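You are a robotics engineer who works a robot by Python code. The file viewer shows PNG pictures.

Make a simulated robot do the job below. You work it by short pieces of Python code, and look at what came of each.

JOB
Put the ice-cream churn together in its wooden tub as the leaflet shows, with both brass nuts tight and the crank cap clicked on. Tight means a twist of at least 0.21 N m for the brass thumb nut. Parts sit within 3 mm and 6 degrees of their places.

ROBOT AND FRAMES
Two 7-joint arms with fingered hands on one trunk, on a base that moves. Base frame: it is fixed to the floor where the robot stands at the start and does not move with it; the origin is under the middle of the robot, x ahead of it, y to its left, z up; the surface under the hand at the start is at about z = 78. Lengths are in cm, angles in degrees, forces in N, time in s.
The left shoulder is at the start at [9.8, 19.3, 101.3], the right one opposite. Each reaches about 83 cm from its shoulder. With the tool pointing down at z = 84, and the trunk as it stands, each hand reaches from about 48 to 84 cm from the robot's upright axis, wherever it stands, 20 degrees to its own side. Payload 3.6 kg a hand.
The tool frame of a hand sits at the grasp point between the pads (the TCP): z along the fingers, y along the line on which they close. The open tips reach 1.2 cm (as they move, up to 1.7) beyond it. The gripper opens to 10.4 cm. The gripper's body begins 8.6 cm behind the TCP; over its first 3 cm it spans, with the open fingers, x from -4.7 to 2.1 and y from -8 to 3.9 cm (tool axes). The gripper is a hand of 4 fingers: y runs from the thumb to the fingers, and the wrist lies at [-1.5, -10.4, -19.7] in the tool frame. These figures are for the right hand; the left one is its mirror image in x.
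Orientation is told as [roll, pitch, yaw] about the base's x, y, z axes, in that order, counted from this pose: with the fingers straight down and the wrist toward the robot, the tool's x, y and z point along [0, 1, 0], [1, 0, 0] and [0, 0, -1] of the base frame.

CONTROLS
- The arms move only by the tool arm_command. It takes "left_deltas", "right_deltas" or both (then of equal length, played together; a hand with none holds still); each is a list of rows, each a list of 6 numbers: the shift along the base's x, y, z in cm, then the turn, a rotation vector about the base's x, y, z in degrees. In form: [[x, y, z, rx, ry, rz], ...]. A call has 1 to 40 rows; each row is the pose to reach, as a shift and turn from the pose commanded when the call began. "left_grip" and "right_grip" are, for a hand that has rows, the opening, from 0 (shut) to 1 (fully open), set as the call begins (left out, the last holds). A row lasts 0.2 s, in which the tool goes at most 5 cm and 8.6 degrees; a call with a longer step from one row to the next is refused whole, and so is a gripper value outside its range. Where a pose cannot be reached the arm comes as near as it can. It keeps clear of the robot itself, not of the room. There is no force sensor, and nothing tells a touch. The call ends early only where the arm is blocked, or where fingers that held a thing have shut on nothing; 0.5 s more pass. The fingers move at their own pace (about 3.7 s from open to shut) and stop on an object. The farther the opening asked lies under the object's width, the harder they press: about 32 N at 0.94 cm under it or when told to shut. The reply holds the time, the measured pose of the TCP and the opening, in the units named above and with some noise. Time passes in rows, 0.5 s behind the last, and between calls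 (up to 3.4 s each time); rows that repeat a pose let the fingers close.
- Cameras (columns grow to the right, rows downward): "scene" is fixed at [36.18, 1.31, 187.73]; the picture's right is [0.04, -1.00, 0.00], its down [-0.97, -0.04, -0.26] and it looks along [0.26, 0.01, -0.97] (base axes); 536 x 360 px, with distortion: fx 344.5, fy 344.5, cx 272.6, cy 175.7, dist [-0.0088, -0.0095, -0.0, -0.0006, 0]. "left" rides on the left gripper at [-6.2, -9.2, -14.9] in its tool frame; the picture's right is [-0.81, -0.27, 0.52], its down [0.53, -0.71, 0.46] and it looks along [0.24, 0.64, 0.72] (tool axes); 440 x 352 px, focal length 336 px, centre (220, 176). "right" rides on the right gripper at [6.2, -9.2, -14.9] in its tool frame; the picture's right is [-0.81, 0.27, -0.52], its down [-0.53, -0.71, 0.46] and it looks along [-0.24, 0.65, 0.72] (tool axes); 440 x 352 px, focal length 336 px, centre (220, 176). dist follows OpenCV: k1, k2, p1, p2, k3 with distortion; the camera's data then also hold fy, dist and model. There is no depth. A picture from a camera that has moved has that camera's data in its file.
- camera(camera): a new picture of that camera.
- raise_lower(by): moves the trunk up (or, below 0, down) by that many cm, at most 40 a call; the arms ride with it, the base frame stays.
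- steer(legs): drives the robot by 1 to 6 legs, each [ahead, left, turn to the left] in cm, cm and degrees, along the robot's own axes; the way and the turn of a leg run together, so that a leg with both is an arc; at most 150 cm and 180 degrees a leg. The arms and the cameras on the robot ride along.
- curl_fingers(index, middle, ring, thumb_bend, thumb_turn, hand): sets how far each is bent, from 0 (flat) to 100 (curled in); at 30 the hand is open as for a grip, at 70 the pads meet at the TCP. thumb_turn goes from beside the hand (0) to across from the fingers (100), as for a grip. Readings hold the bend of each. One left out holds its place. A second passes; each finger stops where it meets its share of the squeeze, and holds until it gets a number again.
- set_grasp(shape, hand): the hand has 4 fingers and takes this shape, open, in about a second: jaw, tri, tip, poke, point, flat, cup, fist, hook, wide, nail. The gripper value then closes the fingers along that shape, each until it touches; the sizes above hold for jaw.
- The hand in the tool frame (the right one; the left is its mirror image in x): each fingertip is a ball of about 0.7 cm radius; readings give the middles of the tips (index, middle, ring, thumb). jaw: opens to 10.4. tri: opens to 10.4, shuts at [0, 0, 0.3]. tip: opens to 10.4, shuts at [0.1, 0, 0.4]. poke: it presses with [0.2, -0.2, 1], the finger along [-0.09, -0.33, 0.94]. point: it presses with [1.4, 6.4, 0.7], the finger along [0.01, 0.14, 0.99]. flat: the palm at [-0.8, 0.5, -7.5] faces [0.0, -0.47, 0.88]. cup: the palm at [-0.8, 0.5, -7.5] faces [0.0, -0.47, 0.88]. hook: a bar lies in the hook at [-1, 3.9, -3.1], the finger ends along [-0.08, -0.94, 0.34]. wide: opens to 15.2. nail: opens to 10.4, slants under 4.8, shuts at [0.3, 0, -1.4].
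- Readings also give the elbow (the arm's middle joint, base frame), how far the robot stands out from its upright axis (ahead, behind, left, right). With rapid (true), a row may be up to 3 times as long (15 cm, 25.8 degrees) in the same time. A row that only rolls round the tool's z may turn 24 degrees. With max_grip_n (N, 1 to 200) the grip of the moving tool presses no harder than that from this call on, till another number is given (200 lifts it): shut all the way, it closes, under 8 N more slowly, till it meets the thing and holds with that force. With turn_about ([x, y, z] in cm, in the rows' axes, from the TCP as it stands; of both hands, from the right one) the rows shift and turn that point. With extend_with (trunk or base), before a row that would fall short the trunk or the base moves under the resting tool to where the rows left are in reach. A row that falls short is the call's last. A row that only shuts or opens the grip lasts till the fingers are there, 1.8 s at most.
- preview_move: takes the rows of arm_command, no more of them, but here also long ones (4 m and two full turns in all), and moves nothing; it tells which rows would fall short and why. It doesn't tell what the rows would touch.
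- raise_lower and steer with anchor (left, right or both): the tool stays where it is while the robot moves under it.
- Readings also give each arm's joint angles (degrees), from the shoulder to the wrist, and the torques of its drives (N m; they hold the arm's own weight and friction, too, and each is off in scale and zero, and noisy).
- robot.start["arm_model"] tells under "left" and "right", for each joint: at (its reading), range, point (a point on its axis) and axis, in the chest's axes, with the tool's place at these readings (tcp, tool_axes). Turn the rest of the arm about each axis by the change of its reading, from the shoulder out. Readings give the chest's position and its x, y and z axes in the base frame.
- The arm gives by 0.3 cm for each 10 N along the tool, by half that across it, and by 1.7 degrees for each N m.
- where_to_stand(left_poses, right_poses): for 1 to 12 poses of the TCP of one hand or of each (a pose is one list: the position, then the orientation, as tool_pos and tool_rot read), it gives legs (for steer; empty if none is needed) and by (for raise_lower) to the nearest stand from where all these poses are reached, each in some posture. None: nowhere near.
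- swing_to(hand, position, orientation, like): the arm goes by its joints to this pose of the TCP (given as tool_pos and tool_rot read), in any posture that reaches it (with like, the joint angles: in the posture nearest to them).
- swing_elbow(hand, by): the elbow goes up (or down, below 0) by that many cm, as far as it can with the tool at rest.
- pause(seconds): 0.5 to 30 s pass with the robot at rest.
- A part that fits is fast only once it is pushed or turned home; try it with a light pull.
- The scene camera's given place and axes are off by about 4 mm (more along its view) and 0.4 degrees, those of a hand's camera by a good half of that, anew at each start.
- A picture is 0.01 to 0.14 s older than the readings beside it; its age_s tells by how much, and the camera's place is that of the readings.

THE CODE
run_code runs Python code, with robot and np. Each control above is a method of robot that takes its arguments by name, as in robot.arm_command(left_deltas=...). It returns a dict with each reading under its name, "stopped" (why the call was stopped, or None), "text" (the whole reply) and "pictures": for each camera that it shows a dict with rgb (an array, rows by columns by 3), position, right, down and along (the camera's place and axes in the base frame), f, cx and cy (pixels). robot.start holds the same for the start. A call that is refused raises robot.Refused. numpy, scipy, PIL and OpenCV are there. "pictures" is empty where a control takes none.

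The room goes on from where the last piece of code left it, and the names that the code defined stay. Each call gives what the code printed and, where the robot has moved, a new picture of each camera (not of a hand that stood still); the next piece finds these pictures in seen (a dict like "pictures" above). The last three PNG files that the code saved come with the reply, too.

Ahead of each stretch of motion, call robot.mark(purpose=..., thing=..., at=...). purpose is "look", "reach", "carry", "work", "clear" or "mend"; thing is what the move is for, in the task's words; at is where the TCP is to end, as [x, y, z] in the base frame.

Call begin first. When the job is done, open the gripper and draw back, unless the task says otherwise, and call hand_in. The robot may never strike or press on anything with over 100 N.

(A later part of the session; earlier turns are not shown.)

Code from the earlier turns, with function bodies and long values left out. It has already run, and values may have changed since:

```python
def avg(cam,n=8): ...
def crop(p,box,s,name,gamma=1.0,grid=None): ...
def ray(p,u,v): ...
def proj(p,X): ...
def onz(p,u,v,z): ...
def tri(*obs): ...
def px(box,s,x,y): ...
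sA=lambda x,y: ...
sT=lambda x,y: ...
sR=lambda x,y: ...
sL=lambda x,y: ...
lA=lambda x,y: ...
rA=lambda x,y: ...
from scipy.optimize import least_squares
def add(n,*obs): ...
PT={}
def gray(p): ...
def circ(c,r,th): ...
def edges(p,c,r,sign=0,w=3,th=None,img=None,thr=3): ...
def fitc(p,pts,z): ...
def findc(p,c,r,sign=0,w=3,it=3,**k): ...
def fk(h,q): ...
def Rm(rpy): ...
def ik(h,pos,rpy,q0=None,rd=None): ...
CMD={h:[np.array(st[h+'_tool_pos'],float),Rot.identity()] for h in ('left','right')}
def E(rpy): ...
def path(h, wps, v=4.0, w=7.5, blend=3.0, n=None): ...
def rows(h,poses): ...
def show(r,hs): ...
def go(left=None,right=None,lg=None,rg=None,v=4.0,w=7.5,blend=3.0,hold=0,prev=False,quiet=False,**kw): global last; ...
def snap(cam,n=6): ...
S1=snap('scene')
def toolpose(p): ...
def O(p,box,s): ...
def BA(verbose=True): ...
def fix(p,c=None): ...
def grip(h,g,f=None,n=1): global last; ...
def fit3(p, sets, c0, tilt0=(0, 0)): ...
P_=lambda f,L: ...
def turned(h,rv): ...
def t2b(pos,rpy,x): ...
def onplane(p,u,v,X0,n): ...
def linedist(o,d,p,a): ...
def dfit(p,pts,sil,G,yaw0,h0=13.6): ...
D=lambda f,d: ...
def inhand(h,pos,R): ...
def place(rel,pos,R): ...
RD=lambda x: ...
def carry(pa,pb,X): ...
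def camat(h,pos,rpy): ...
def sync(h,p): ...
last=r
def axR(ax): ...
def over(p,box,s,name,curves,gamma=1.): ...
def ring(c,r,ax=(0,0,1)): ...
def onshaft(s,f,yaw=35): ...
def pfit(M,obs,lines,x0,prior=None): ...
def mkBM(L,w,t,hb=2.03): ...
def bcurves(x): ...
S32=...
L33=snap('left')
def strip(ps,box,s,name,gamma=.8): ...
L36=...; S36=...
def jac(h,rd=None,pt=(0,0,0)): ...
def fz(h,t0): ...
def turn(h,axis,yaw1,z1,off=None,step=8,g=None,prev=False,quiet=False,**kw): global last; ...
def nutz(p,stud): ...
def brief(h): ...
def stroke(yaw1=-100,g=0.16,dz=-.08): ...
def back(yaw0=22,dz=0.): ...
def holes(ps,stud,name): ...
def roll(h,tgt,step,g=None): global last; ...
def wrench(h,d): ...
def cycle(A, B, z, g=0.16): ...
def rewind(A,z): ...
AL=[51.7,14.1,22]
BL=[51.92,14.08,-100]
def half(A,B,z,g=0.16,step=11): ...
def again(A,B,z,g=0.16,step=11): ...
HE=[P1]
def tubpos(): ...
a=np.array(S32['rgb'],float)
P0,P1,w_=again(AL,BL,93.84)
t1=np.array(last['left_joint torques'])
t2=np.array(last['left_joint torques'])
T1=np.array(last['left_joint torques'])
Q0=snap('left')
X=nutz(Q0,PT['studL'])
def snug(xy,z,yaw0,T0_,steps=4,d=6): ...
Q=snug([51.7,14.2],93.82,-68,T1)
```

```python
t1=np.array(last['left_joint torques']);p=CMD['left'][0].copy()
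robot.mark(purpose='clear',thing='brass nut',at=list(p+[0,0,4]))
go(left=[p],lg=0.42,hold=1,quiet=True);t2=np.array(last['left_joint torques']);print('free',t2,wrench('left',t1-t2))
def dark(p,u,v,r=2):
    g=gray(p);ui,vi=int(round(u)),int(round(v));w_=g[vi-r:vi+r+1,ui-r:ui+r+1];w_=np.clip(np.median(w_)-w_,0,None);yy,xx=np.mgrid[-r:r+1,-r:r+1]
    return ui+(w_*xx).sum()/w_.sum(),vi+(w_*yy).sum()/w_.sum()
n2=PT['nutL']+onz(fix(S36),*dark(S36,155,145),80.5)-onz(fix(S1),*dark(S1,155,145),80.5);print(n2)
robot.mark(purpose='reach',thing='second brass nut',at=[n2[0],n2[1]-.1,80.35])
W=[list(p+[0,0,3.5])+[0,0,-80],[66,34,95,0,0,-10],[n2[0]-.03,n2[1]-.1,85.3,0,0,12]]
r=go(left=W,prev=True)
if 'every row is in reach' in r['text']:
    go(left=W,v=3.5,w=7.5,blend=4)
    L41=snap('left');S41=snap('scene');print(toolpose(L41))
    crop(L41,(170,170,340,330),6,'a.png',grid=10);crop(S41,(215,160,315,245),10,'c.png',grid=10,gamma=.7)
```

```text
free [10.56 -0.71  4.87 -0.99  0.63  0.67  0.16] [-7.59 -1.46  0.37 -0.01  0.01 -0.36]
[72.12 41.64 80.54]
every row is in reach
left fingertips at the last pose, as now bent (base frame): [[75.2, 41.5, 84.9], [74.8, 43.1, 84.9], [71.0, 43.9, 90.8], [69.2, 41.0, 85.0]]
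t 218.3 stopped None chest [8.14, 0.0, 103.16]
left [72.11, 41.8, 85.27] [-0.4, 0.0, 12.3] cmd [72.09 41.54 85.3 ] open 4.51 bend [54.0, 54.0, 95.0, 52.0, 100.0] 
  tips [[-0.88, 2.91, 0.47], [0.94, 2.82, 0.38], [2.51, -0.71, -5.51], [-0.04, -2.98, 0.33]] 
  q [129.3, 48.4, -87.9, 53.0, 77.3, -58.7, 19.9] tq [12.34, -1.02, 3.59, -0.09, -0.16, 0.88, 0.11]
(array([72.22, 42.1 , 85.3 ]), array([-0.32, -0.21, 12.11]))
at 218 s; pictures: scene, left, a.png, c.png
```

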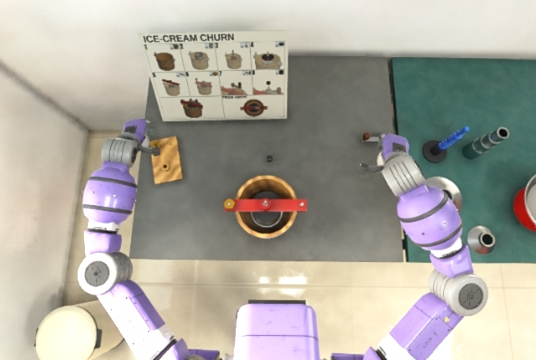

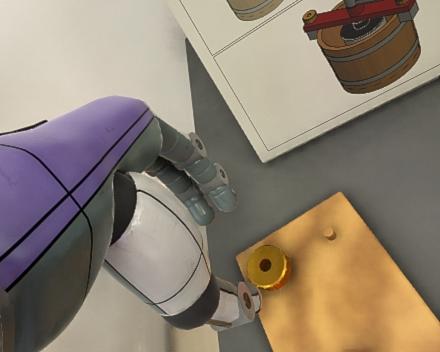

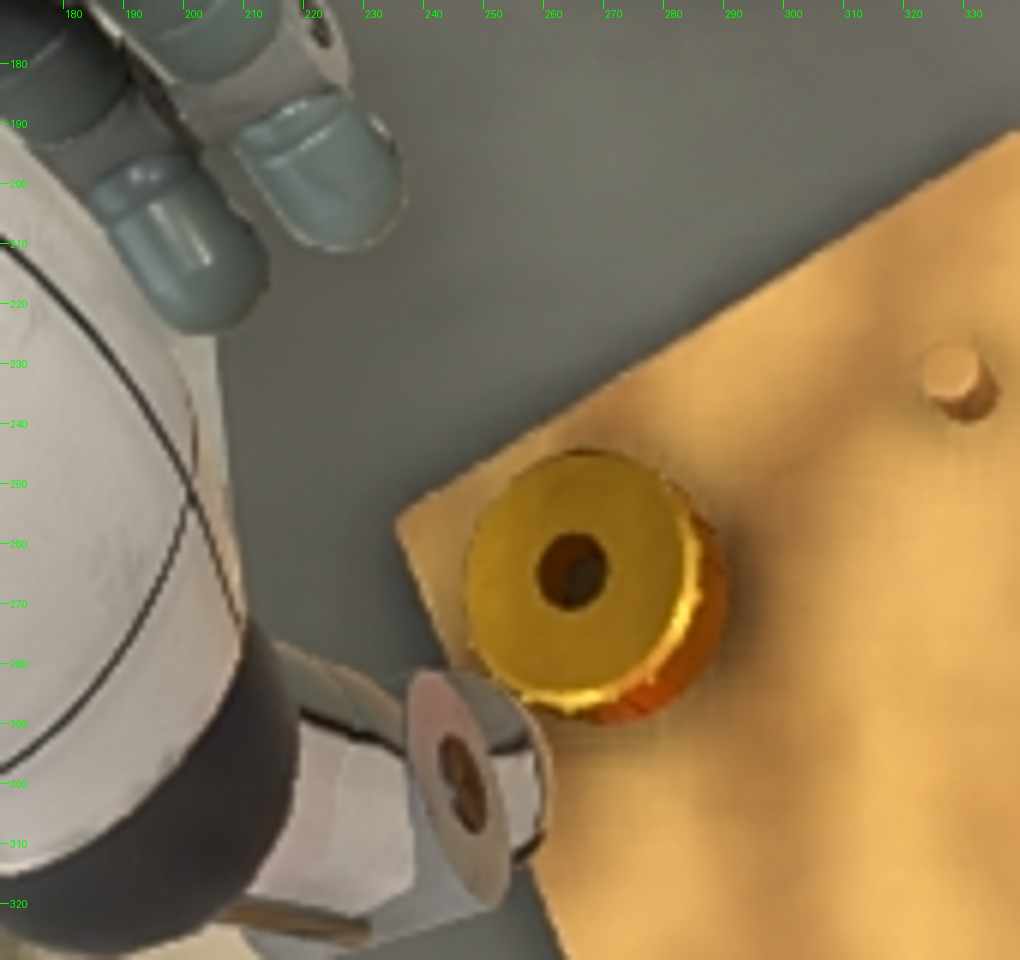

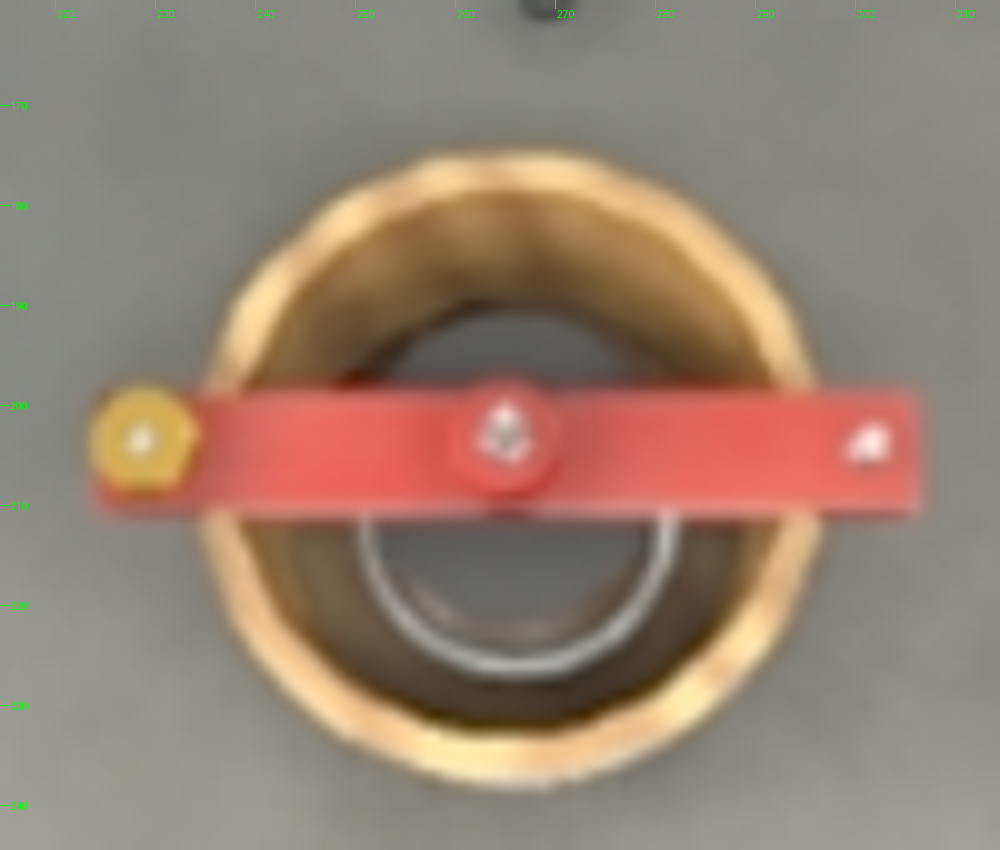

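```python
a41=O(L41,(170,170),6);X=onz(fix(L41),*a41(573,571)[1:],80.52);q=fix(L41)
Xd=onz(q,225.5,240,q['position'][2]-15.15);d=X-Xd;print(X,d)
p=CMD['left'][0]+d;print(p)
go(left=[[p[0],p[1],82.5,0,0,12],[p[0],p[1],80.36,0,0,12]],v=1.6,blend=1)
L42=snap('left')
grip('left',0.16,n=2)
robot.mark(purpose='carry',thing='second brass nut',at=[52.4,-5.9,94.2])
go(left=[[p[0]-.1,p[1]-.1,84.0]],v=1.4)
L43=snap('left');strip([L42,L43],(185,185,285,300),6,'a.png')
W=[[66,27,100,0,0,5],[58,-3,101,0,0,0],[52.35,-5.75,98.8,0,0,0]]
r=go(left=W,prev=True)
for yaw in (-105,10,20,30): go(left=W+[[52.35,-5.75,94,0,0,0],[52.35,-5.75,94,0,0,yaw]],prev=True)
```

```text
[72.27 41.85 80.52] [-0.01 -0.08 -5.03]
[72.08 41.47 80.27]
t 219.7 stopped None chest [8.23, 0.02, 102.99]
left [72.14, 41.5, 80.35] [-0.3, 0.0, 12.2] cmd [72.08 41.47 80.36] open 4.51 bend [54.0, 54.0, 95.0, 52.0, 100.0] 
  tips [[-0.88, 2.91, 0.47], [0.94, 2.82, 0.38], [2.51, -0.71, -5.51], [-0.04, -2.98, 0.33]] 
  q [125.9, 48.8, -91.6, 54.5, 77.4, -52.6, 22.9] tq [12.74, 0.08, 4.21, -0.42, -0.1, 0.76, 0.14]
t 221.2 stopped None chest [8.23, 0.02, 102.98]
left [72.13, 41.53, 80.37] [-0.3, 0.0, 12.2] cmd [72.08 41.47 80.36] open 2.0 bend [63.0, 63.0, 100.0, 61.0, 100.0] 
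  tips [[-1.01, 1.71, 0.29], [0.86, 1.72, 0.26], [2.46, -0.71, -6.23], [-0.17, -1.75, 0.11]] 
  q [125.9, 48.8, -91.6, 54.5, 77.5, -52.6, 22.8] tq [12.72, -0.19, 4.41, -0.41, -0.13, 0.87, 0.14]
t 222.5 stopped None chest [8.23, 0.02, 102.98]
left [72.0, 41.47, 83.89] [-0.3, 0.0, 12.2] cmd [71.98 41.37 84.  ] open 2.17 bend [63.0, 63.0, 100.0, 61.0, 100.0] 
  tips [[-0.81, 1.65, 0.4], [1.06, 1.74, 0.29], [2.5, -0.51, -6.66], [-0.08, -1.81, 0.17]] 
  q [129.2, 48.9, -90.0, 54.7, 77.5, -57.0, 21.7] tq [12.99, -0.83, 3.92, -0.6, -0.15, 0.79, 0.15]
every row is in reach
left fingertips at the last pose, as now bent (base frame): [[54.1, -6.5, 98.4], [54.1, -4.7, 98.5], [51.9, -3.2, 105.4], [50.6, -5.7, 98.6]]
every row is in reach
left fingertips at the last pose, as now bent (base frame): [[51.2, -7.1, 93.6], [52.9, -7.6, 93.7], [55.0, -5.8, 100.6], [52.9, -3.9, 93.8]]
every row is in reach
left fingertips at the last pose, as now bent (base frame): [[54.2, -6.2, 93.6], [53.9, -4.4, 93.7], [51.5, -3.3, 100.6], [50.6, -6.0, 93.8]]
every row is in reach
left fingertips at the last pose, as now bent (base frame): [[54.3, -5.8, 93.6], [53.7, -4.1, 93.7], [51.1, -3.5, 100.6], [50.7, -6.3, 93.8]]
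every row is in reach
left fingertips at the last pose, as now bent (base frame): [[54.3, -5.5, 93.6], [53.4, -3.9, 93.7], [50.7, -3.7, 100.6], [50.9, -6.6, 93.8]]
at 222 s; pictures: scene, left, a.png
```

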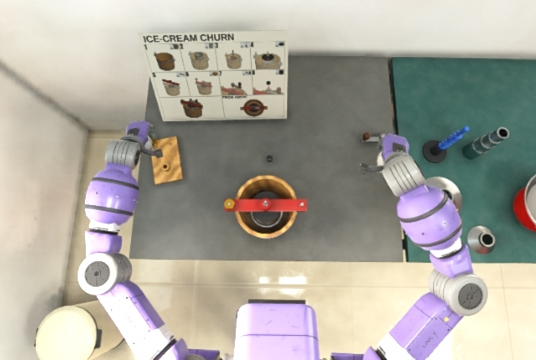

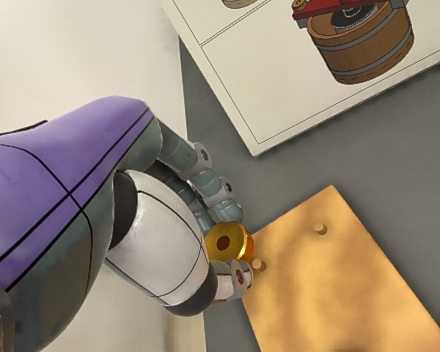

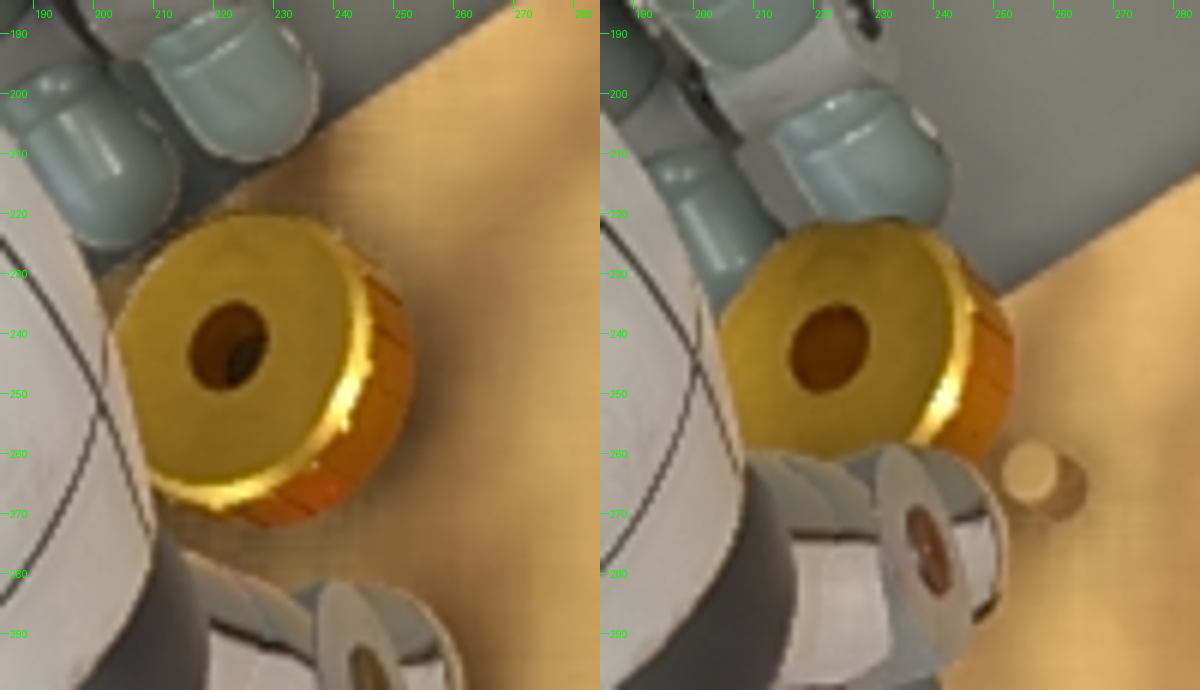

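```python
W=[[66,27,100,0,0,12],[58,-3,101,0,0,14],[52.35,-5.8,98.8,0,0,15]]
r=go(left=W,prev=True)
if 'every row is in reach' in r['text']:
    go(left=W,v=3.3,w=6,blend=5)
    L44=snap('left');print(toolpose(L44))
    crop(L44,(185,190,305,305),8,'a.png',grid=10,gamma=.8)
```

```text
every row is in reach
left fingertips at the last pose, as now bent (base frame): [[54.3, -6.0, 98.4], [53.8, -4.3, 98.5], [51.3, -3.4, 105.4], [50.7, -6.2, 98.6]]
t 226.8 stopped None chest [8.23, 0.02, 103.03]
left [52.5, -5.91, 98.89] [-0.1, -0.3, 14.9] cmd [52.35 -5.8  98.8 ] open 2.14 bend [63.0, 63.0, 100.0, 62.0, 100.0] 
  tips [[-0.74, 1.72, 0.28], [1.01, 1.69, 0.38], [2.5, -0.51, -6.66], [0.15, -1.78, 0.24]] 
  q [152.5, 9.3, -87.6, 95.0, 78.7, -100.4, 97.4] tq [10.6, 1.33, 4.63, -3.63, -0.78, 0.0, 0.09]
(array([52.6 , -5.62, 98.69]), array([-0.07, -0.29, 14.83]))
at 227 s; pictures: scene, left, a.png
```

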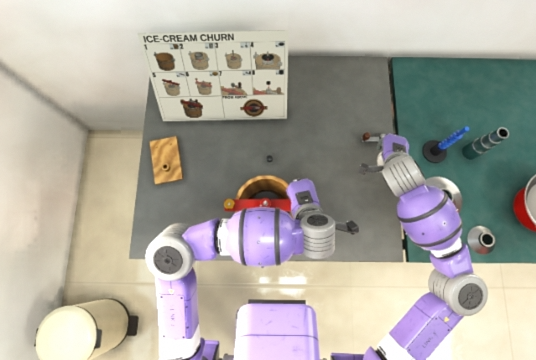

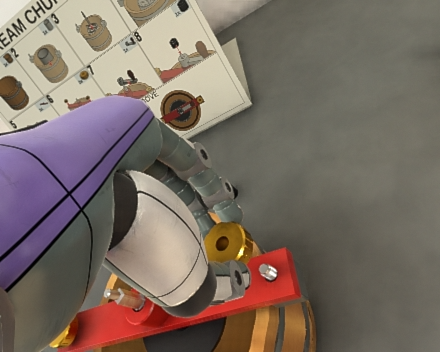

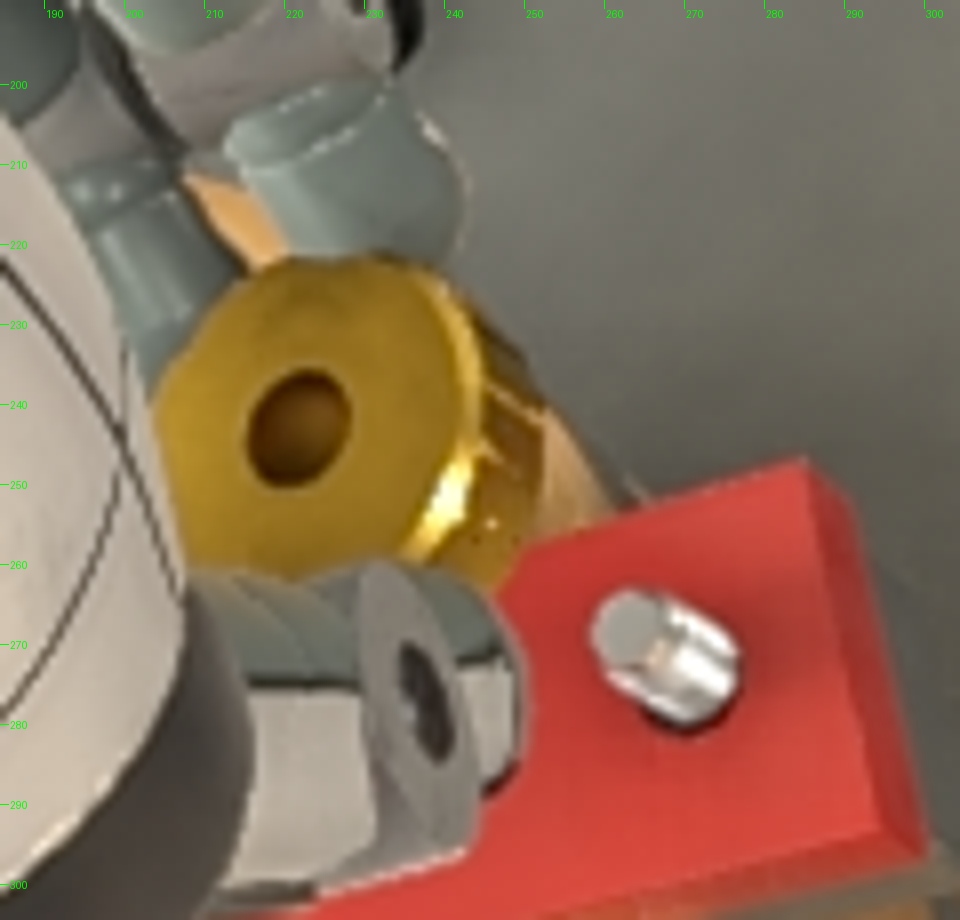

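```python
a44=O(L44,(185,190),8)
dz=fix(L42)['position'][2]-80.52;print(dz)
RB=lambda p:np.array(p['rgb'],float)[...,1]
def holefit(p,uv,dz):
    X=onz(fix(p),*uv,fix(p)['position'][2]-dz);a,rs,n,e_=findc(p,X,.42,1,w=2.5,img=RB(p));X[:2]=a[:2]
    q=fix(p)
    def res(x):
        ax=np.array([x[2],x[3],1.]);ax/=np.linalg.norm(ax);c=np.array([x[0],x[1],X[2]])
        return [np.linalg.norm(onplane(p,u,v,c,ax)-c)-x[4] for u,v in e_]
    s=least_squares(res,[X[0],X[1],0,0,.42]);print(X,'r',round(s.x[4],3),'tilt deg',np.degrees(s.x[2:4]));return X
holefit(L33,(226,242.7),15.15);holefit(L36,(227.9,238.3),15.15);holefit(L42,(222.7,242),15.15)
n44=holefit(L44,a44(299,428)[1:],15.15)
s44=onz(fix(L44),*a44(627,632)[1:],93.97);print(s44,s44-n44)
over(L44,(185,195,285,295),8,'b.png',[ring(n44,.43),ring(n44-[0,0,.12],1.45),ring(n44-[0,0,.9],1.45),[n44,n44-[0,0,7]]])
```

```text
14.946507222105325
[73.22 37.35 80.5 ] r 0.421 tilt deg [0.4  0.22]
[51.84 13.96 99.08] r 0.422 tilt deg [ 2.25 -2.78]
[72.03 41.61 80.32] r 0.424 tilt deg [0.83 0.35]
[52.58 -5.52 98.9 ] r 0.424 tilt deg [1.71 0.28]
[52.43 -5.69 93.97] [-0.15 -0.17 -4.93]
at 227 s; pictures: b.png
```

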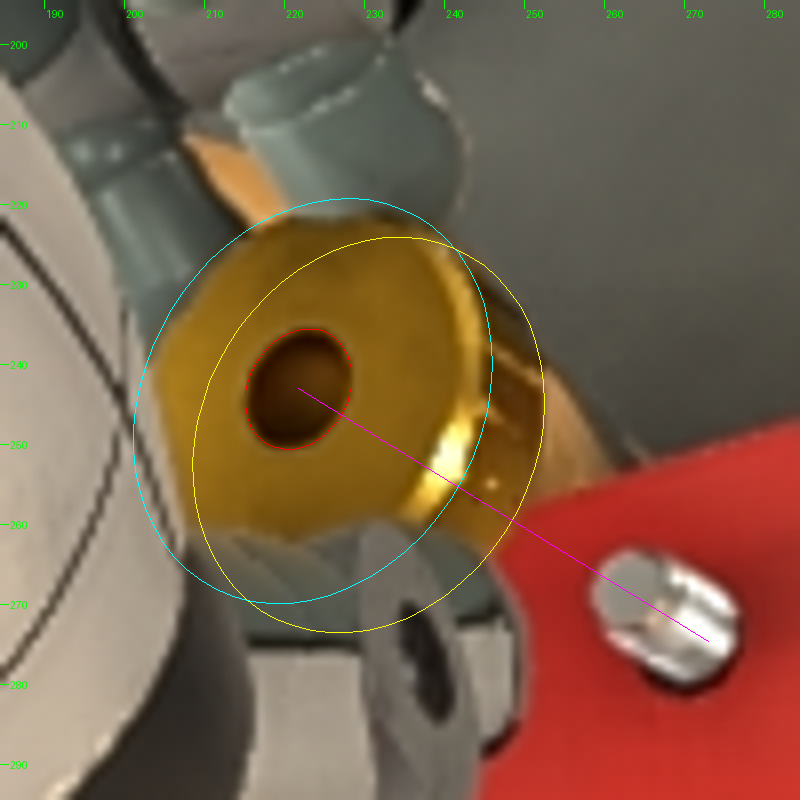

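```python
go(left=[[52.23,-5.94,97],[52.23,-5.94,95.3]],v=1.0,blend=.5);t0=np.array(last['left_joint torques'])
go(left=[[52.23,-5.94,94.2]],v=.35);print(wrench('left',np.array(last['left_joint torques'])-t0))
L45=snap('left');print(toolpose(L45));SR=np.array([52.38,-5.85,93.97])
holes([L45],SR,'a.png');strip([L44,L45],(185,185,285,300),6,'b.png')
```

```text
t 228.2 stopped None chest [8.22, 0.02, 103.03]
left [52.33, -6.04, 95.38] [0.0, -0.2, 14.8] cmd [52.23 -5.94 95.3 ] open 2.09 bend [63.0, 63.0, 100.0, 62.0, 100.0] 
  tips [[-0.9, 1.64, 0.34], [1.0, 1.66, 0.31], [2.5, -0.51, -6.66], [-0.07, -1.78, 0.31]] 
  q [149.1, 9.5, -89.5, 98.4, 75.8, -99.1, 100.8] tq [10.82, 1.79, 4.28, -2.27, -0.88, 0.04, 0.19]
t 229.4 stopped None chest [8.24, 0.02, 102.94]
left [52.39, -6.01, 94.46] [-0.2, -0.4, 14.9] cmd [52.23 -5.94 94.2 ] open 2.14 bend [63.0, 63.0, 100.0, 62.0, 100.0] 
  tips [[-0.9, 1.64, 0.34], [1.0, 1.66, 0.31], [2.5, -0.51, -6.66], [0.16, -1.81, 0.16]] 
  q [149.2, 9.7, -91.0, 99.3, 75.6, -97.9, 101.9] tq [9.34, 0.83, 3.76, -1.22, 0.4, 0.1, 0.08]
[-4.34 -0.11 -2.98 -0.01  0.01  0.01]
(array([52.41, -5.79, 94.29]), array([-0.23, -0.34, 14.87]))
at 229 s; pictures: scene, left, a.png, b.png
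```

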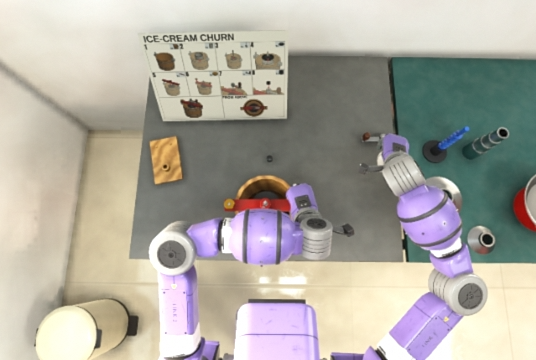

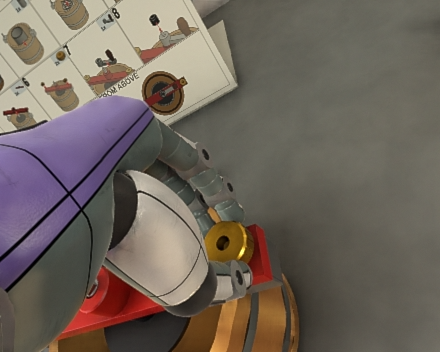

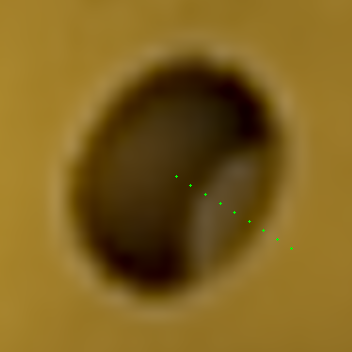

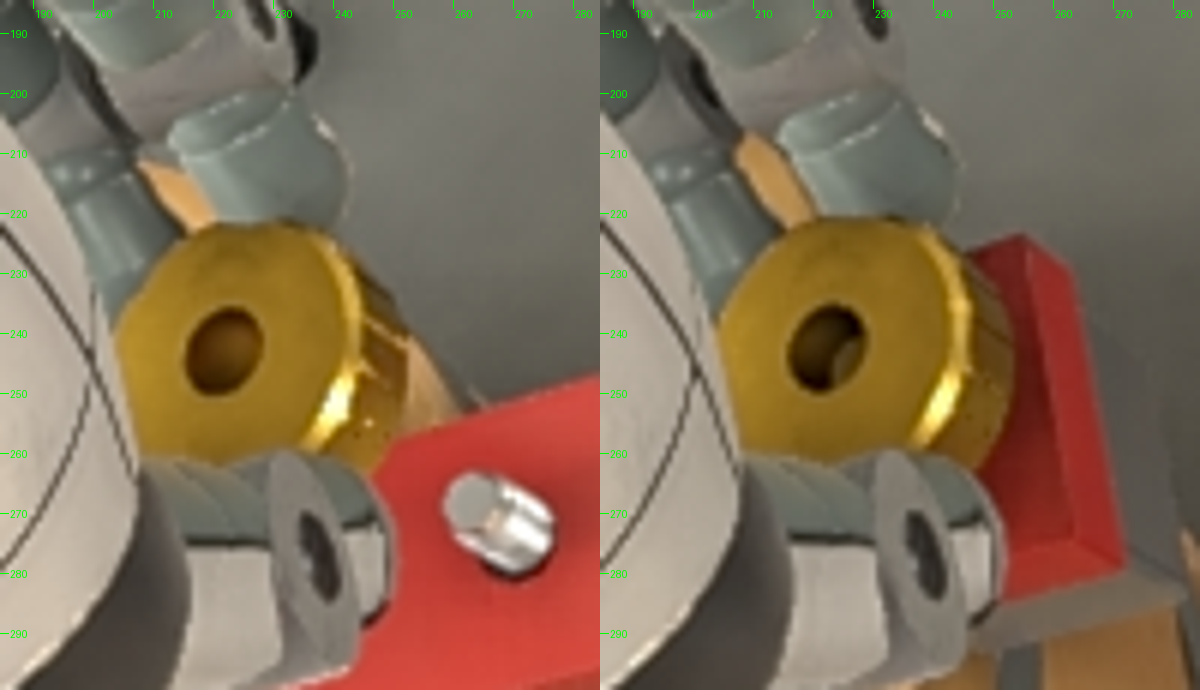

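```python
robot.mark(purpose='work',thing='second brass nut',at=[52.4,-5.9,93.8])
go(left=[[52.35,-5.94,94.06]],v=.2);print(wrench('left',np.array(last['left_joint torques'])-t0))
L46=snap('left')
roll('left',[52.42,-5.88,93.98,0,0,-102],8.3);brief('left');t1=np.array(last['left_joint torques'])
L47=snap('left')
holes([L45,L46,L47],SR,'a.png');strip([L46,L47],(185,185,285,300),6,'b.png')
```

```text
t 229.9 stopped None chest [8.19, 0.03, 102.94]
left [52.48, -5.99, 94.37] [-0.2, -0.4, 14.9] cmd [52.35 -5.94 94.06] open 2.15 bend [63.0, 63.0, 100.0, 62.0, 100.0] 
  tips [[-0.9, 1.64, 0.34], [1.0, 1.66, 0.31], [2.5, -0.51, -6.66], [0.16, -1.81, 0.16]] 
  q [149.1, 9.7, -91.0, 99.2, 75.4, -97.8, 101.9] tq [8.27, 0.76, 2.97, -1.35, 0.52, 0.17, 0.13]
[-3.47 -0.41 -5.52 -0.01  0.02  0.07]
   233.5 [52.45, -5.87, 94.33] [0.1, -0.3, -101.7] open 2.21 tips [[-0.95, 1.62, 0.34], [0.8, 1.72, 0.23], [0.05, -1.79, 0.36]] 
     q [130.3, 18.3, -71.4, 78.4, 113.0, -80.8, -38.8] tq [10.83, -1.26, 3.38, 0.14, 0.37, 0.21, 0.11]
at 233 s; pictures: scene, left, a.png, b.png
```

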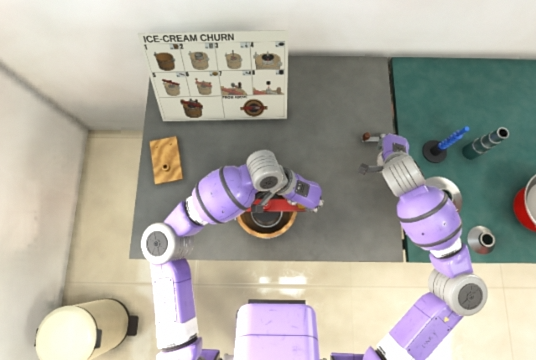

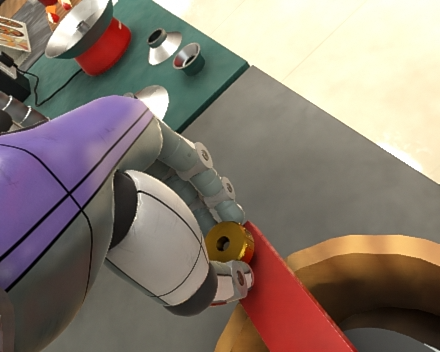

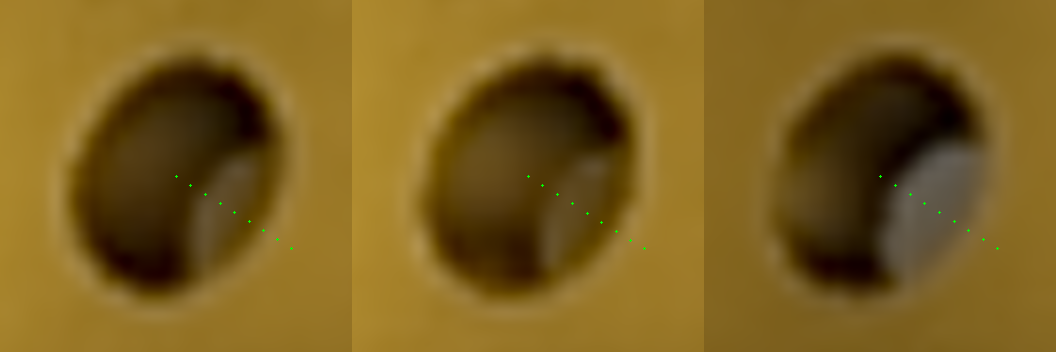

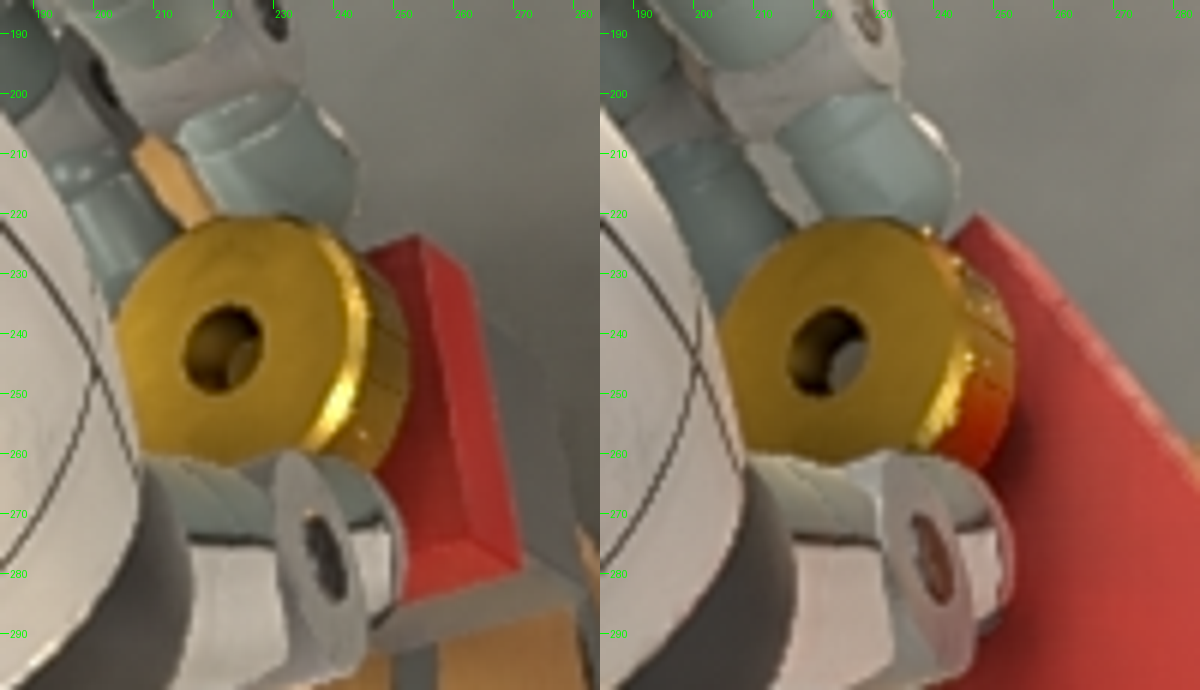

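```python
AR=[52.35,-5.92,32];BR=[52.5,-5.85,-118]
r=go(left=[[52.35,-5.92,94.2,0,0,32],[52.5,-5.85,94.1,0,0,-118]],prev=True,w=8,blend=0)
if 'every row is in reach' in r['text']:
    go(left=[[52.42,-5.88,94.2]],lg=0.38,hold=1,quiet=True);print(wrench('left',t1-np.array(last['left_joint torques'])))
    z=94.2;HR=[L47]
    P0=rewind(AR,z);brief('left')
    w_,P1=cycle(AR,BR,z);z-=.05;HR.append(P1)
    for p_ in (P0,P1): print(proj(fix(p_),nutz(p_,SR)))
    holes(HR,SR,'a.png');strip([P0,P1],(185,185,285,300),6,'b.png')
```

```text
every row is in reach
left fingertips at the last pose, as now bent (base frame): [[51.0, -6.8, 93.8], [52.5, -7.6, 93.8], [55.0, -6.5, 100.7], [53.4, -4.2, 93.8]]
[-0.86 -0.1  -4.4   0.02 -0.    0.02]
   236.8 [52.45, -5.82, 94.23] [0.0, 0.1, 32.2] open 4.09 tips [[-0.85, 2.77, 0.29], [0.8, 2.68, 0.33], [-0.01, -2.79, 0.35]] 
     q [150.6, 4.0, -93.5, 92.2, 80.5, -105.1, 115.5] tq [10.62, 1.75, 4.15, -3.01, -0.74, -0.24, 0.14]
   242.0 [52.55, -5.69, 94.12] [0.0, 0.1, -117.7] open 2.18 tips [[-0.79, 1.81, 0.35], [0.81, 1.72, 0.29], [0.1, -1.76, 0.2]] 
     q [130.7, 12.8, -71.3, 68.0, 118.1, -90.3, -57.0] tq [13.12, -1.03, 5.0, 0.08, 1.55, 0.5, 0.15]
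     dtq [ 0.02 -1.18  0.64 -0.03  0.73  0.03  0.02] wrench [-1.94 -1.2   1.46 -0.01  0.01 -0.08]
[[222.51 240.93]]
[[220.79 240.19]]
at 243 s; pictures: scene, left, a.png, b.png
```

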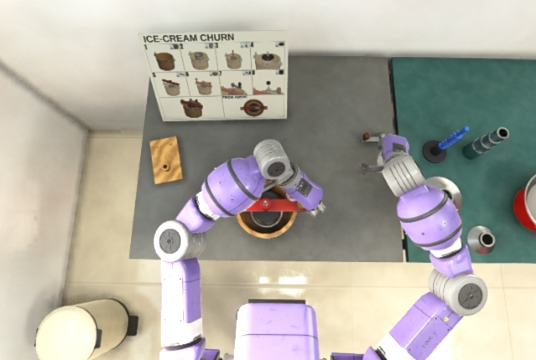

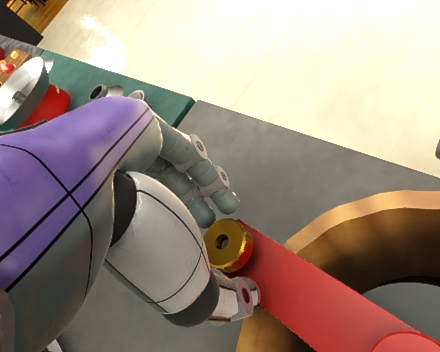

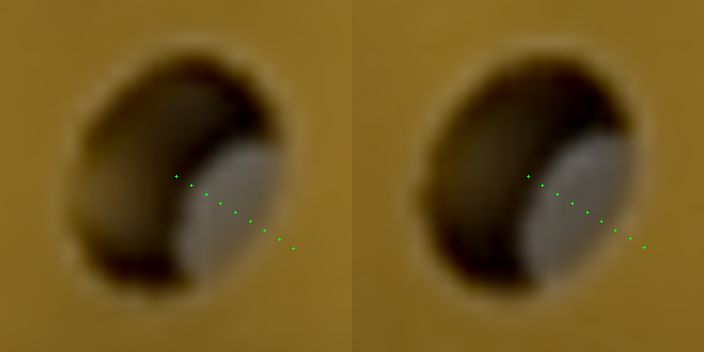

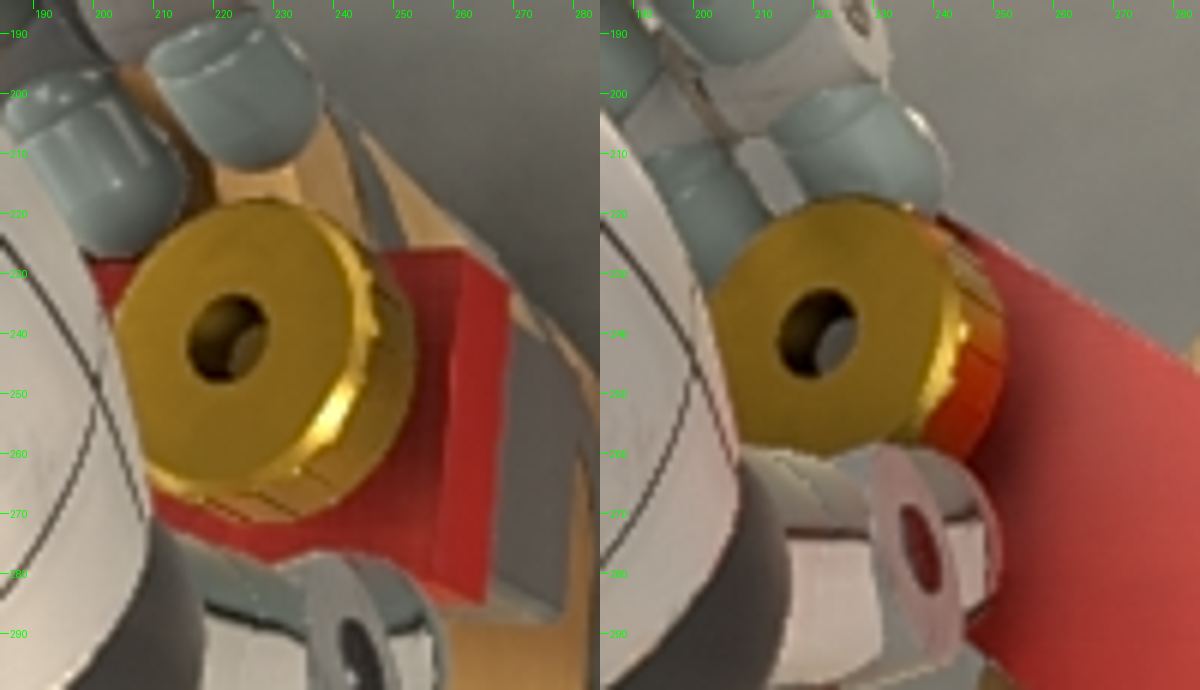

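```python
AR=[52.32,-5.86,32];BR=[52.58,-5.86,-118];HR=HR[-1:];z=94.2
for i in range(4):
    P0=rewind(AR,z)
    w_,P1=cycle(AR,BR,z);z-=.05;HR.append(P1);print([proj(fix(p_),nutz(p_,SR))[0] for p_ in (P0,P1)])
    if w_[5]<-.17 or last['stopped']: break
holes(HR,SR,'a.png');print(last['left_joint torques'])
```

```text
251.9 [52.68, -5.8, 94.17] [-0.3, -0.3, -117.8] open 2.08 tips [[-0.91, 1.69, 0.39], [0.99, 1.59, 0.29], [-0.01, -1.81, 0.27]] 
     q [131.1, 12.5, -71.8, 67.1, 118.9, -90.3, -57.4] tq [13.32, -0.17, 4.16, 0.07, 0.89, 0.39, 0.14]
     dtq [ 0.34 -0.45 -0.14 -0.26  0.04 -0.04 -0.03] wrench [-0.01  0.    0.06  0.    0.   -0.04]
[array([223.12, 240.21]), array([223.36, 241.07])]
   261.5 [52.6, -5.78, 94.26] [0.2, -0.1, -117.8] open 2.15 tips [[-0.93, 1.67, 0.42], [0.88, 1.54, 0.32], [0.04, -1.77, 0.17]] 
     q [132.1, 12.9, -73.4, 67.4, 120.0, -89.2, -57.9] tq [13.24, -1.32, 4.49, 0.3, 1.04, 1.05, 0.17]
     dtq [ 0.11 -1.81 -0.11  0.37  0.21  0.56  0.07] wrench [-0.41 -3.22 -0.89  0.01 -0.    0.1 ]
[array([224.77, 242.19]), array([224.09, 240.13])]
   271.5 [52.58, -5.83, 94.04] [-0.2, -0.1, -118.1] open 2.09 tips [[-0.84, 1.71, 0.32], [0.83, 1.63, 0.33], [-0.12, -1.86, 0.18]] 
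     q [131.5, 12.7, -73.4, 67.0, 120.0, -89.6, -58.3] tq [13.52, 0.3, 4.61, 0.11, 0.85, 0.49, 0.16]
     dtq [ 0.66  0.39 -0.01  0.27  0.    0.03  0.02] wrench [ 0.05  0.19  0.55  0.   -0.01  0.02]
[array([223.6 , 241.55]), array([223.55, 241.03])]
   281.4 [52.68, -5.81, 94.12] [-0.1, -0.4, -118.1] open 2.02 tips [[-0.92, 1.64, 0.43], [0.95, 1.61, 0.36], [-0.03, -1.86, 0.29]] 
     q [131.1, 12.8, -72.8, 67.2, 119.7, -89.6, -58.3] tq [13.54, -0.42, 4.06, -0.16, 0.83, 0.13, 0.14]
     dtq [ 0.5  -0.59 -0.51 -0.14 -0.07 -0.3   0.03] wrench [-0.56  0.91 -0.51  0.01 -0.    0.01]
[array([224.05, 240.86]), array([223.84, 241.  ])]
[13.04, 0.17, 4.57, -0.02, 0.9, 0.43, 0.11]
at 283 s; pictures: scene, a.png
```

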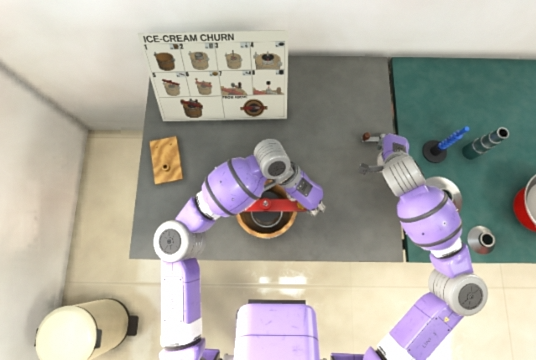

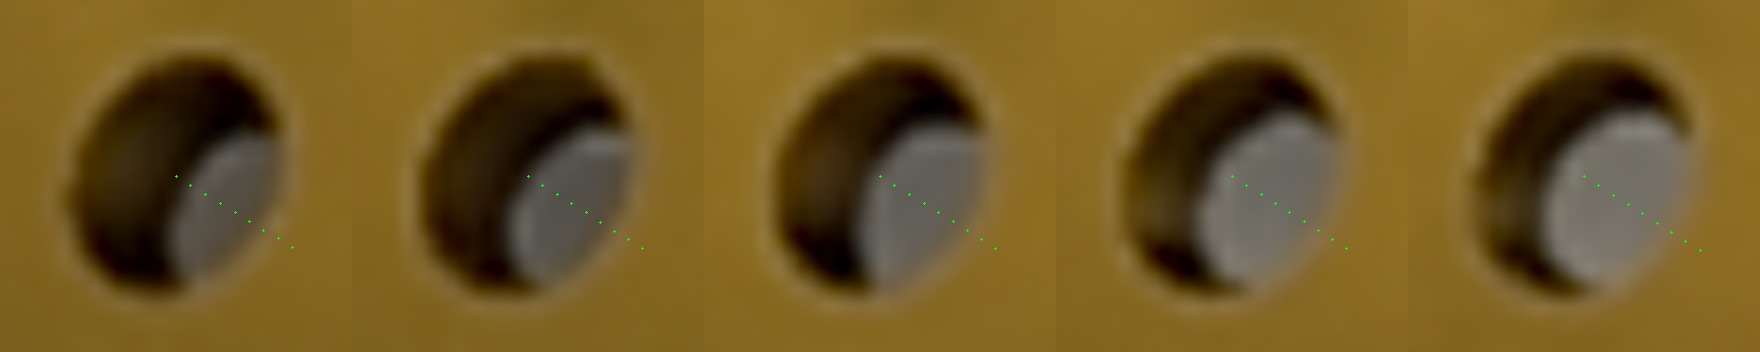

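```python
HR=HR[-1:]
for i in range(3):
    P0=rewind(AR,z)
    w_,P1=cycle(AR,BR,z);z-=.05;HR.append(P1);print([proj(fix(p_),nutz(p_,SR))[0] for p_ in (P0,P1)])
    if w_[5]<-.17 or last['stopped']: break
holes(HR,SR,'a.png');holes(HE,PT['studL'],'b.png');print(last['left_joint torques'],z)
```

```text
291.0 [52.75, -5.82, 94.03] [-0.1, -0.1, -117.7] open 2.13 tips [[-0.89, 1.7, 0.44], [0.88, 1.59, 0.3], [-0.11, -1.8, 0.15]] 
     q [131.5, 13.0, -73.3, 67.6, 119.8, -89.1, -57.9] tq [12.88, -0.35, 3.97, -0.48, 0.4, 0.42, 0.09]
     dtq [-0.37  0.04 -0.06 -0.6  -0.42 -0.07 -0.07] wrench [ 1.41  0.77 -0.62  0.    0.   -0.02]
[array([224.47, 240.89]), array([224.11, 241.2 ])]
   300.5 [52.64, -5.81, 93.99] [-0.1, 0.0, -117.9] open 2.06 tips [[-0.92, 1.71, 0.38], [0.91, 1.72, 0.41], [-0.15, -1.78, 0.34]] 
     q [132.3, 13.2, -74.7, 67.5, 121.0, -88.6, -58.4] tq [12.57, -0.23, 3.57, -0.33, 0.36, 0.06, 0.16]
     dtq [-0.86 -0.17 -1.04 -0.19 -0.5  -0.38  0.03] wrench [ 0.11  1.34 -2.73  0.01 -0.    0.06]
[array([223.24, 241.39]), array([224.09, 241.16])]
   310.1 [52.67, -5.81, 93.99] [-0.3, -0.1, -118.2] open 2.1 tips [[-0.92, 1.76, 0.39], [0.75, 1.72, 0.3], [-0.09, -1.79, 0.34]] 
     q [131.6, 12.7, -73.5, 67.1, 120.0, -89.5, -58.2] tq [13.13, 0.01, 4.24, -0.26, 0.92, 0.2, 0.15]
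     dtq [ 0.06  0.29 -0.39 -0.12  0.06 -0.19  0.  ] wrench [-0.44  0.69 -0.23 -0.    0.   -0.02]
[array([224.65, 241.16]), array([224.45, 241.17])]
[13.07, -0.28, 4.63, -0.14, 0.86, 0.39, 0.15] 93.85000000000002
at 312 s; pictures: scene, a.png, b.png
```

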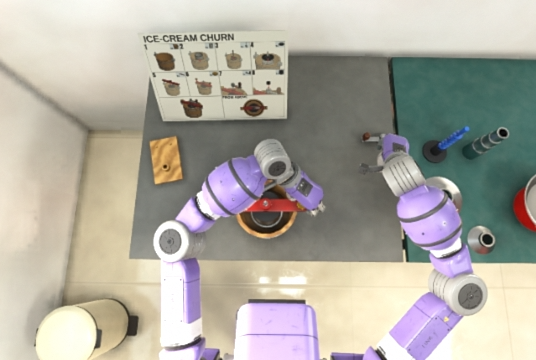

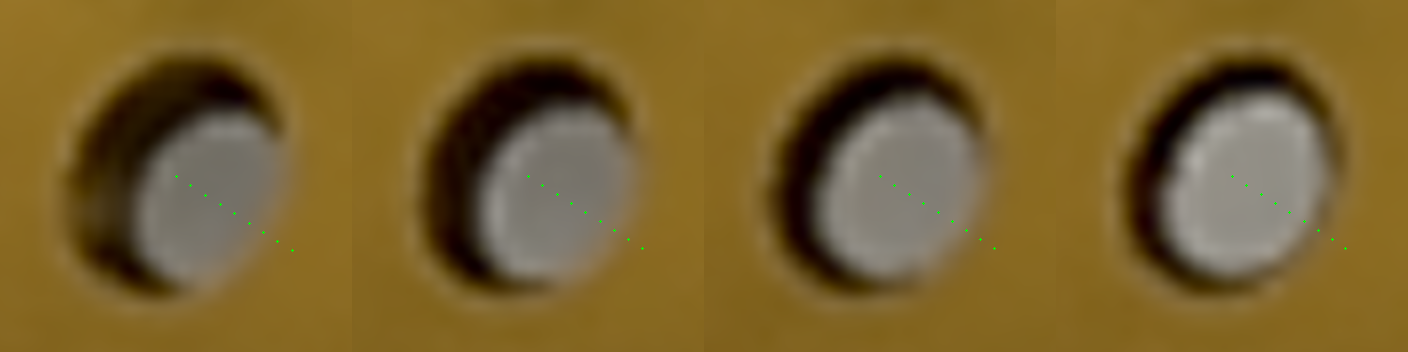

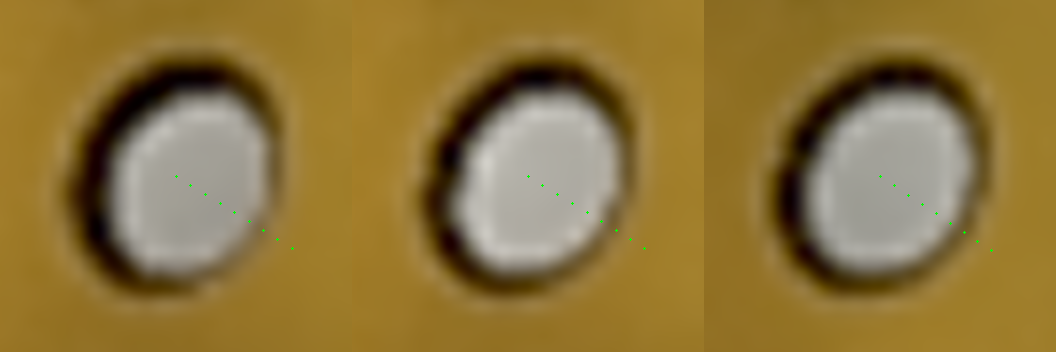

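```python
FREE=[([135.9,54.7,-44.6,109,80.9,-115.2,45.8],[8.81,-1.27,3.33,-1.57,-0.49,0.67,0.16]),([109.9,75.4,-49.3,117.1,96.3,-76.1,1.5],[6.72,2.03,4.94,-1.08,0.18,0.71,0.12]),([132.6,33,-59,108.2,78.7,-94.2,42.3],[11.13,0,4.33,-1.26,-0.44,0.57,0.14]),([115.8,30.5,-51.3,88.6,108.2,-91.9,-49.7],[12.09,-0.18,4.19,0.75,0.71,0.69,0.17]),([129.3,28.3,-52.8,82.7,107.7,-96.4,-27.9],[11.81,-0.19,4.35,0.49,0.44,0.78,0.19]),([124.5,37.4,-60.6,78,119.6,-106.3,-67.3],[11.62,0.26,4.24,0.73,0.84,0.35,0.12]),([134.3,47.7,-72.2,122.3,69,-100.8,77],[9.99,-0.76,4.4,-2.05,-0.91,0.23,0.12]),([140.2,43.8,-79.7,120.6,70.1,-106.3,92.1],[9.76,-1.45,4.5,-2.33,-0.78,0.12,0.1]),([132,47.1,-74.8,87.9,123.4,-87.4,-53.2],[10.77,-0.6,4.69,-0.4,0.72,0.53,0.14]),([135.4,55.9,-78.3,103.8,110.3,-71.6,-18.2],[10.1,-1.22,5.26,-1.39,0.28,0.7,0.15]),([150.6,4,-93.5,92.2,80.5,-105.1,115.5],[10.62,1.75,4.15,-3.01,-0.74,-0.24,0.14]),([131.6,12.7,-73.5,67.1,120,-89.5,-58.2],[13.07,-0.1,4.6,-0.05,0.86,0.42,0.14]),([149.1,9.5,-89.5,98.4,75.8,-99.1,100.8],[10.82,1.79,4.28,-2.5,-0.83,0.02,0.14])]
def gfeat(q):
    up=np.array(last['chest axes'])[:,2]
    def f(q):
        p,R,pts=fk('left',q);return np.array([pts[3]@up,pts[5]@up,*(10*(up@R))])/100
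    q=np.array(q,float);return np.array([(f(q+.01*np.eye(7)[i])-f(q))/np.radians(.01) for i in range(7)])
sg=np.array([.4,.5,.2,.3,.07,.07,.025])
A=np.vstack([np.hstack([gfeat(q),np.eye(7)])/sg[:,None] for q,t in FREE]);b=np.concatenate([np.array(t)/sg for q,t in FREE]);GC=np.linalg.lstsq(A,b,rcond=None)[0]
print('rms',np.sqrt((((A@GC-b).reshape(-1,7)*sg)**2).mean(0)))
def load(): return wrench('left',np.array(last['left_joint torques'])-np.hstack([gfeat(last['left_joint angles']),np.eye(7)])@GC)
def at(yaw,z): t=(yaw-AR[2])/(BR[2]-AR[2]);return [AR[0]+t*(BR[0]-AR[0]),AR[1]+t*(BR[1]-AR[1]),z,0,0,yaw]
z=93.84;P0=rewind(AR,z);print(load())
go(left=[at(32,z)],lg=0.11,hold=3,quiet=True);print(load())
yaw=-58;roll('left',at(yaw,z-.02),11);w_=load();print(yaw,w_)
while w_[5]>-.33 and yaw>-118 and not last['stopped']:
    yaw=max(-118,yaw-(15 if w_[5]>-.12 else 7));go(left=[at(yaw,z-.03)],w=5,quiet=True);w_=load();print(yaw,w_,last['left_opening'])
brief('left');P1=snap('left');holes([HR[-1],P1],SR,'a.png');strip([P0,P1],(185,185,285,300),6,'b.png')
```

```text
rms [0.35 0.27 0.18 0.34 0.06 0.08 0.02]
[-0.05 -0.17  0.29 -0.    0.02 -0.01]
[ 1.17  1.25  2.   -0.    0.01  0.01]
-58 [ 4.33 -2.47 -0.46  0.    0.   -0.03]
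-73 [ 1.85 -2.75 -0.4  -0.    0.   -0.02] 1.91
-88 [ 1.26 -3.72 -0.36 -0.    0.   -0.06] 1.91
-103 [ 0.14 -0.35  0.14 -0.    0.01 -0.12] 1.9
-110 [-2.37 -0.14 -0.09 -0.01  0.01 -0.2 ] 1.9
-117 [-0.7  -0.04  0.11 -0.    0.   -0.16] 1.9
-118 [-0.44 -0.93 -0.02 -0.01  0.01 -0.15] 1.9
   323.8 [52.58, -5.78, 93.83] [-0.2, 0.1, -117.3] open 1.9 tips [[-0.99, 1.66, 0.33], [0.97, 1.57, 0.27], [0.02, -1.75, 0.18]] 
     q [131.4, 13.1, -73.3, 67.9, 119.4, -89.0, -57.2] tq [12.67, -0.58, 4.8, -0.04, 1.03, 0.47, 0.03]
at 324 s; pictures: scene, left, a.png, b.png
```

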